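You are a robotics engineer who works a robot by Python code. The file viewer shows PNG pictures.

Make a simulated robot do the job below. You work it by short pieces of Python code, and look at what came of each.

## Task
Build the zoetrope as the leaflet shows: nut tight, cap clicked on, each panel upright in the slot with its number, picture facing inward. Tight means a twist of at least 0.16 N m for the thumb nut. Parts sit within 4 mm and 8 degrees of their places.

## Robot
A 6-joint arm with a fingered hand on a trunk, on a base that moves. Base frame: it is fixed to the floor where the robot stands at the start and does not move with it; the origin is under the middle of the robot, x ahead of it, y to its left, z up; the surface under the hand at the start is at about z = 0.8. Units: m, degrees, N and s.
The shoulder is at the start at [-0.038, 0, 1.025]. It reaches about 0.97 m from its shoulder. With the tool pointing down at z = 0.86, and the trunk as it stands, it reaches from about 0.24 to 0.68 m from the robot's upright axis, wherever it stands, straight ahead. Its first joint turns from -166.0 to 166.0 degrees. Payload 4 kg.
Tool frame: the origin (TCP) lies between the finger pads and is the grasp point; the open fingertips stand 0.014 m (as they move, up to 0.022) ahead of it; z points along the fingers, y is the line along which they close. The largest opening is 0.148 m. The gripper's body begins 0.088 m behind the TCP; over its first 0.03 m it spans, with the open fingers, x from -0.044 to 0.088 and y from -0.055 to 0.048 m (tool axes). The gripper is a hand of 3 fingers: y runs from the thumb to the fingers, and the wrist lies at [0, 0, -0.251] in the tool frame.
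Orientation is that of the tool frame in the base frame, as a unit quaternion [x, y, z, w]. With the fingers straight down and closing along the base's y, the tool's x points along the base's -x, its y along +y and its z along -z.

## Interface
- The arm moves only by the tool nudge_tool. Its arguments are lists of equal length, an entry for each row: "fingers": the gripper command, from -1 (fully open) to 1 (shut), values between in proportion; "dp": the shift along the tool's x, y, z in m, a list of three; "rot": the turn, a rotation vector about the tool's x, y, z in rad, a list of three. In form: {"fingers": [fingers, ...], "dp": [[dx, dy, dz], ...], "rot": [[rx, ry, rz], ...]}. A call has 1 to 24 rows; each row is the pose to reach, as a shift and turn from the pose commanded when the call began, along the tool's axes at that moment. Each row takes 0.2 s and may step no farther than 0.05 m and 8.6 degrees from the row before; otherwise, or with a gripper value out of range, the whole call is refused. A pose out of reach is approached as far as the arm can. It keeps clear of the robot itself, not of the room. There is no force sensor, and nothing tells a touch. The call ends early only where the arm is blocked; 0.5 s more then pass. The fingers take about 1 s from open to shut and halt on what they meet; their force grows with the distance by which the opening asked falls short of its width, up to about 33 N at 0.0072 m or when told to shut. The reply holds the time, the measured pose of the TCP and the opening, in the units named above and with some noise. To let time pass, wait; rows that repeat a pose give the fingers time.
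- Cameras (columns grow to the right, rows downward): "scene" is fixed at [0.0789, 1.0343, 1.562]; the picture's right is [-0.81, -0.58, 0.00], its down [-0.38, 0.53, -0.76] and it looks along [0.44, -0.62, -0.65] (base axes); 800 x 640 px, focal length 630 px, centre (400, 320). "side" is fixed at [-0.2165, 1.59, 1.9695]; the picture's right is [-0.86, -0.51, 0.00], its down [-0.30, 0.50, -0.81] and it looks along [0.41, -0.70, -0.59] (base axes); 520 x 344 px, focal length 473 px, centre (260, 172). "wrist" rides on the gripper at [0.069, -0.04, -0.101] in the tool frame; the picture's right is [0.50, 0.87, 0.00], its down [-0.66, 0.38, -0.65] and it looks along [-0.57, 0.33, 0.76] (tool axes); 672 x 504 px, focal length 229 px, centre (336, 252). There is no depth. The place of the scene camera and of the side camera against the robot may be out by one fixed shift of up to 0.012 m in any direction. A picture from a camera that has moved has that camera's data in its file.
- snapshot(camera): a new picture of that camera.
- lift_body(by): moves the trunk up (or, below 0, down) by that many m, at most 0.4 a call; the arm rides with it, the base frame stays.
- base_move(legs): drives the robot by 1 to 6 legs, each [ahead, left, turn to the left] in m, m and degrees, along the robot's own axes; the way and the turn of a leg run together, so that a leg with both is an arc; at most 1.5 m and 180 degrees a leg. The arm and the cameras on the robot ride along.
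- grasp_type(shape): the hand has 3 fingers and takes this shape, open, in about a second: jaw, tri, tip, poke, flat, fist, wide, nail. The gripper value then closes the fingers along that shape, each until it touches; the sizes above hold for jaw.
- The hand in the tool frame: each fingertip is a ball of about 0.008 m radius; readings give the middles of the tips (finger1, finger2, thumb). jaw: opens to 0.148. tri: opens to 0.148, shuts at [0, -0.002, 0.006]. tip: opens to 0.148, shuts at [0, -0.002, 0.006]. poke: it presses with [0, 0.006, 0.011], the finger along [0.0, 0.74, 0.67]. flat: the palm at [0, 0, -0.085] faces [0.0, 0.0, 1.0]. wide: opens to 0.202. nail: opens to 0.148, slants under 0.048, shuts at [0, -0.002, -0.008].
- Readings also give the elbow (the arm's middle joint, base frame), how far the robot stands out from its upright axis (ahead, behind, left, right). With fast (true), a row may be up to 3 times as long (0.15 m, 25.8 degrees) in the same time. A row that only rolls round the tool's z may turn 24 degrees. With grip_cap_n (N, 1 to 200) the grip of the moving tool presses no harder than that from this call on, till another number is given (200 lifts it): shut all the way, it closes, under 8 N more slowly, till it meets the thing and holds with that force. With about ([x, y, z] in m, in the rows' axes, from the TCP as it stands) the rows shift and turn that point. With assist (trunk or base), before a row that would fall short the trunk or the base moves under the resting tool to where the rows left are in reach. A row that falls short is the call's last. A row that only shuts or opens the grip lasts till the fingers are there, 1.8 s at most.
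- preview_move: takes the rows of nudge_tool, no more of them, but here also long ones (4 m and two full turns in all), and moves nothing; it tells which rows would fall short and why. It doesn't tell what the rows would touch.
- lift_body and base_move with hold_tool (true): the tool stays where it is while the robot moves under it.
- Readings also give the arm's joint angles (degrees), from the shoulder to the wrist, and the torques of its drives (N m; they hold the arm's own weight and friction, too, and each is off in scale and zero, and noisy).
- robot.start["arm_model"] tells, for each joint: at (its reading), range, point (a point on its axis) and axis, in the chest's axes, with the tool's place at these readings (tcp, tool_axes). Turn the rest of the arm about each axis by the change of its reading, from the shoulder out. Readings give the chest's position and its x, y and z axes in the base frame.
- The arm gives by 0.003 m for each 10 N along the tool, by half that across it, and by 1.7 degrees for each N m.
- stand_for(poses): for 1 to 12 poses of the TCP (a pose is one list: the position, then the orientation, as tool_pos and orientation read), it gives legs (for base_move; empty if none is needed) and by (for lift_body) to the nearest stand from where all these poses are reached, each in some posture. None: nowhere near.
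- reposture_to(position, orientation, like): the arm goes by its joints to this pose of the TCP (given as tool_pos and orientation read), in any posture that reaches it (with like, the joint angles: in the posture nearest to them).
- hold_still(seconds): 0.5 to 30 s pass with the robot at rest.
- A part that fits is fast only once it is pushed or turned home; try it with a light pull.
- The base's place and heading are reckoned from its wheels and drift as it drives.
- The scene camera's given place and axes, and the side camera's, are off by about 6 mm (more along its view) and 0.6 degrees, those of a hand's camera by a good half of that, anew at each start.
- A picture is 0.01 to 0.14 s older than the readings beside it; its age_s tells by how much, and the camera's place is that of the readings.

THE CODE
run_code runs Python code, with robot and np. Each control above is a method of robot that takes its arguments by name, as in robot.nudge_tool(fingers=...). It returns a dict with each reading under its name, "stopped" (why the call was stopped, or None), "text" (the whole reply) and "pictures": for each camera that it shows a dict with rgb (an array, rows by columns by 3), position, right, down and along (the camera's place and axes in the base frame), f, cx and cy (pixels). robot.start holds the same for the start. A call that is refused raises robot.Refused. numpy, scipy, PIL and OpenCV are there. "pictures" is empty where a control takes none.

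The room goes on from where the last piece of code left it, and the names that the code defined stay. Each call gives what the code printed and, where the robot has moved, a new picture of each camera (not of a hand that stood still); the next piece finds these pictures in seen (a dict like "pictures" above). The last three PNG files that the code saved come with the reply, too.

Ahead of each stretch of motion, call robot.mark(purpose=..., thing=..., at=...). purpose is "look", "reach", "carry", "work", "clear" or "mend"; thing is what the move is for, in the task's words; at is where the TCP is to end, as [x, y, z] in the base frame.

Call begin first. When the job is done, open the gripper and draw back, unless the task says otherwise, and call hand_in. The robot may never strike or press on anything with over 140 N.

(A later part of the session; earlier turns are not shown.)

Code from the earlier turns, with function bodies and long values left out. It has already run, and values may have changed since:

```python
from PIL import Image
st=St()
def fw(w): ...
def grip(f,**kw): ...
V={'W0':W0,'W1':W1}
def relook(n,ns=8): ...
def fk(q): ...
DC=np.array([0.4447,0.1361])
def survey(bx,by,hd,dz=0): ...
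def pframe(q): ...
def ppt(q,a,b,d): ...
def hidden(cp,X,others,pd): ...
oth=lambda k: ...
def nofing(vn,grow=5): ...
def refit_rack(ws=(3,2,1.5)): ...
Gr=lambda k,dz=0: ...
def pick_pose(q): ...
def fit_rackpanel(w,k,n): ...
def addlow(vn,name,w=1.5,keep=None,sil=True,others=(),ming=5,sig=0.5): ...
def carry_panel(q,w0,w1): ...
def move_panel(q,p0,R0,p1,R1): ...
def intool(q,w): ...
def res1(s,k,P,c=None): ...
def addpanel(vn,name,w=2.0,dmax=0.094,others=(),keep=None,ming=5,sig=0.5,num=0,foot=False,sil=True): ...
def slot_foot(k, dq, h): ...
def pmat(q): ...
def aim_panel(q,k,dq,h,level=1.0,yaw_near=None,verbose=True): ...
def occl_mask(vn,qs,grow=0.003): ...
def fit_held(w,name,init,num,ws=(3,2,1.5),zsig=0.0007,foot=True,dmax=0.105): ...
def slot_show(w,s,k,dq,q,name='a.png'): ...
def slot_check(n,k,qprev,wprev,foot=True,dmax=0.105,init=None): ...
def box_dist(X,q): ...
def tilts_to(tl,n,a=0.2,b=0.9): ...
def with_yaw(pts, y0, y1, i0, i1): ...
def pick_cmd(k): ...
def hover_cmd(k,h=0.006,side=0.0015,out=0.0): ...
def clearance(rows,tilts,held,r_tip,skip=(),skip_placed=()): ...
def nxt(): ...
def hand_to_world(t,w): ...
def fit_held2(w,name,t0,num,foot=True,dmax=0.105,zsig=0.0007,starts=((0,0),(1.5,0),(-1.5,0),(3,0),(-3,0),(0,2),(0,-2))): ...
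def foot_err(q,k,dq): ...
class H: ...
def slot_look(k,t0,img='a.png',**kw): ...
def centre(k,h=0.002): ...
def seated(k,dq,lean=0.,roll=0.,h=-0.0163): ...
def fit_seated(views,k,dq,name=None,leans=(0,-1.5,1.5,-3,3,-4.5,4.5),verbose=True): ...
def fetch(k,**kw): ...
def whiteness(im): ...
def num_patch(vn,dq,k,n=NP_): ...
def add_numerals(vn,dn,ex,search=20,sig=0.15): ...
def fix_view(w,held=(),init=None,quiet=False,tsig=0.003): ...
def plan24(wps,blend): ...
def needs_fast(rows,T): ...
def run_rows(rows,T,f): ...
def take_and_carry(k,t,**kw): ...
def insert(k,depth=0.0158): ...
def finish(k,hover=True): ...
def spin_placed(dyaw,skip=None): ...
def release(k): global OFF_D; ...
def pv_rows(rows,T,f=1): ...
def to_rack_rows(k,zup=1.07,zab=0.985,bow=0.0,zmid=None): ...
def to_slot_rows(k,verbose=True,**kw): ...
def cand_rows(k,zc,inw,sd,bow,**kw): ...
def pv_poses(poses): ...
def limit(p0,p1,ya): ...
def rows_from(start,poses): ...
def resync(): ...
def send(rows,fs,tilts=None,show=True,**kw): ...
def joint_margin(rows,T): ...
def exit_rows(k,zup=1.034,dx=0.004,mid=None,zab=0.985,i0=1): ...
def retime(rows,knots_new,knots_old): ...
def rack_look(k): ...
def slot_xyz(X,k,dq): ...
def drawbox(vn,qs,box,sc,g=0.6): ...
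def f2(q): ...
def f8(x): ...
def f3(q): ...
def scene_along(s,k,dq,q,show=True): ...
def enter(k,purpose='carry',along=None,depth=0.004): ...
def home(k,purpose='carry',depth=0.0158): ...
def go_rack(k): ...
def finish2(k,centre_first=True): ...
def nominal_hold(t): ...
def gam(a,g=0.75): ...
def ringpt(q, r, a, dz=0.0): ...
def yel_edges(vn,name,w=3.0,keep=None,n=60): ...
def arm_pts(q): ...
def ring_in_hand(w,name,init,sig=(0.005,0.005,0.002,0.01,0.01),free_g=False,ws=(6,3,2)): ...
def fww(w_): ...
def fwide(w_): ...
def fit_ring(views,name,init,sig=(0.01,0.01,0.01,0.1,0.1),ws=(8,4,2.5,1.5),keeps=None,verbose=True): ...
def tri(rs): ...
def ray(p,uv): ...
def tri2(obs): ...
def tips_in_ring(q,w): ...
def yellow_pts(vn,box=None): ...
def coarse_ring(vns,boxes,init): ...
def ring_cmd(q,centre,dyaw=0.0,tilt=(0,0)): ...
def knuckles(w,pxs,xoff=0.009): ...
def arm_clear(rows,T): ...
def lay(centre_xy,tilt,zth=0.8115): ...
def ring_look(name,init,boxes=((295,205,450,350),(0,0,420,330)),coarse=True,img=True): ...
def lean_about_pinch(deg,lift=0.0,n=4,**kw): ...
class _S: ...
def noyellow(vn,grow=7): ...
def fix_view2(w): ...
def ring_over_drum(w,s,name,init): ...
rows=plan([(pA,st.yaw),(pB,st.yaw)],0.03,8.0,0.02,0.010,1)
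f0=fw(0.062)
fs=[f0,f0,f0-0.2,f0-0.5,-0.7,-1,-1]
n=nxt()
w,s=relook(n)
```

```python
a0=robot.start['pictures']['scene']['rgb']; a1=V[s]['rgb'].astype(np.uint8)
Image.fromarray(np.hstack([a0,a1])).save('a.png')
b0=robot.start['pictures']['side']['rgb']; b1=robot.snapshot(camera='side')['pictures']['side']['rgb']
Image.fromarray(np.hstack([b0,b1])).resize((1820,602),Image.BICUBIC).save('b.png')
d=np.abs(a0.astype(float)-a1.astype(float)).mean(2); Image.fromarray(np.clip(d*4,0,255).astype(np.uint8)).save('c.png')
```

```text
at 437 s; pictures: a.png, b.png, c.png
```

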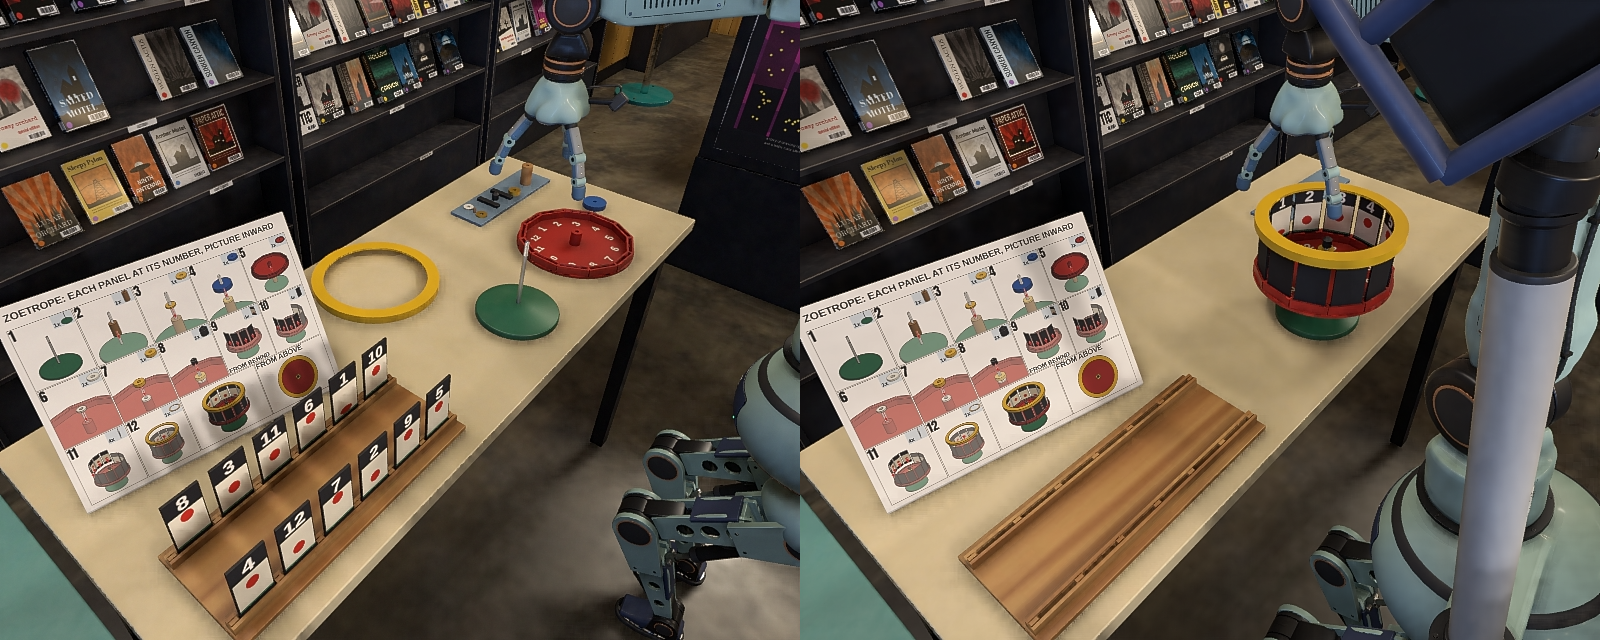

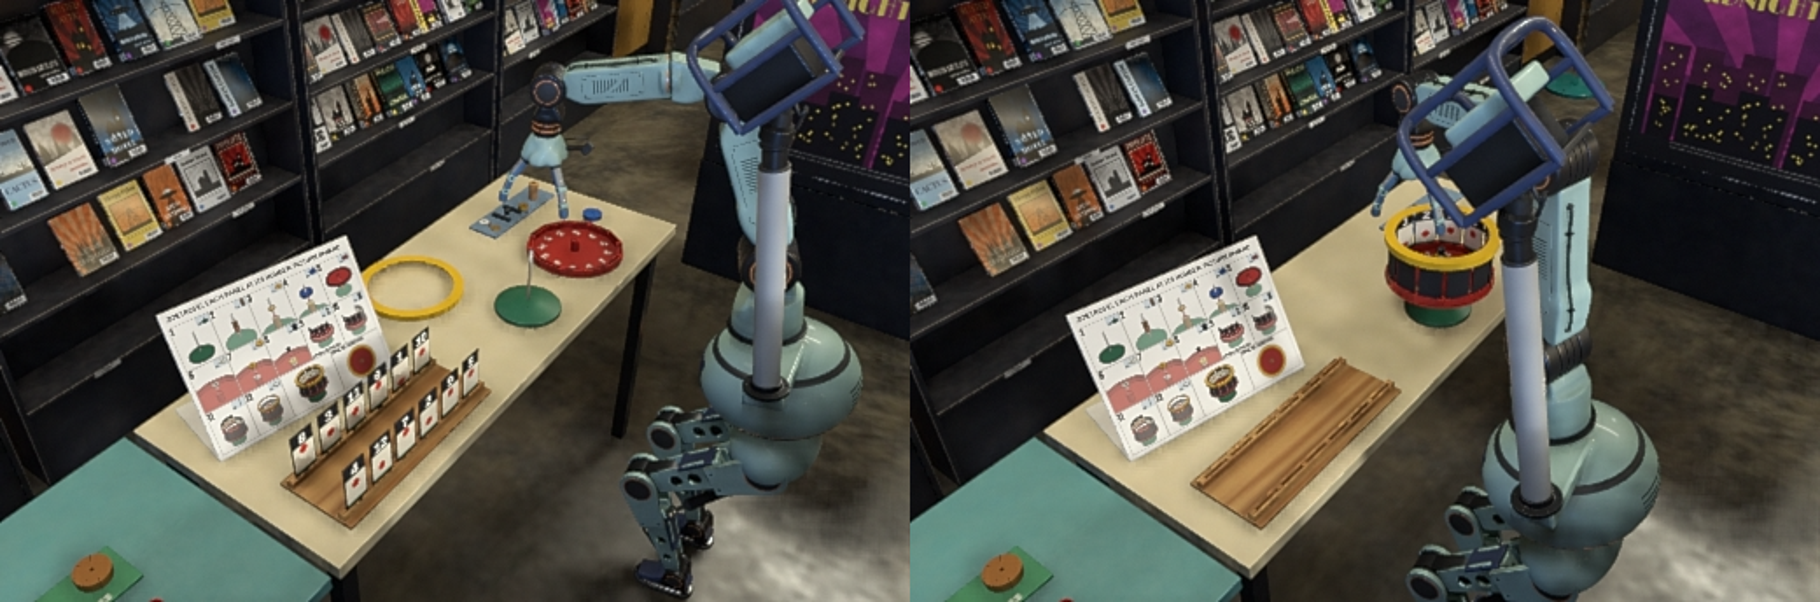

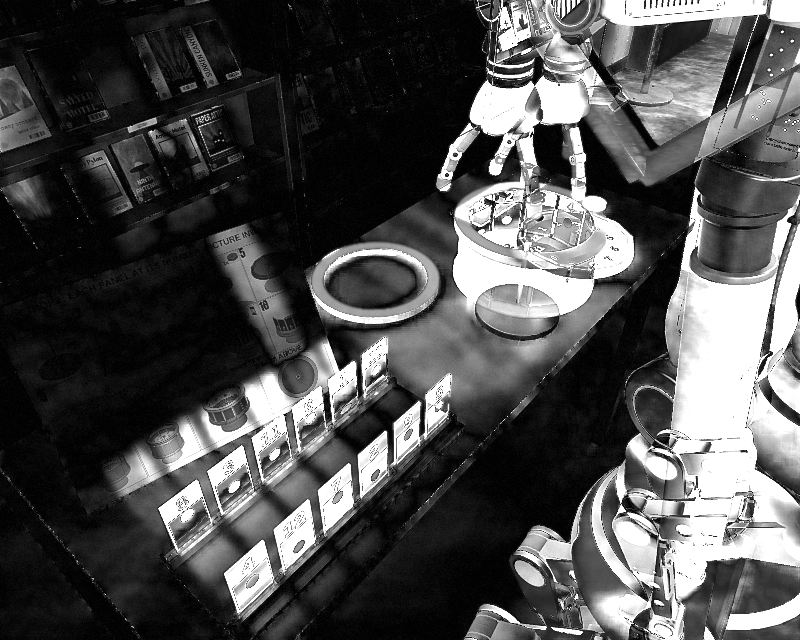

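Request:
hand_in()

```text
Handed in.
```

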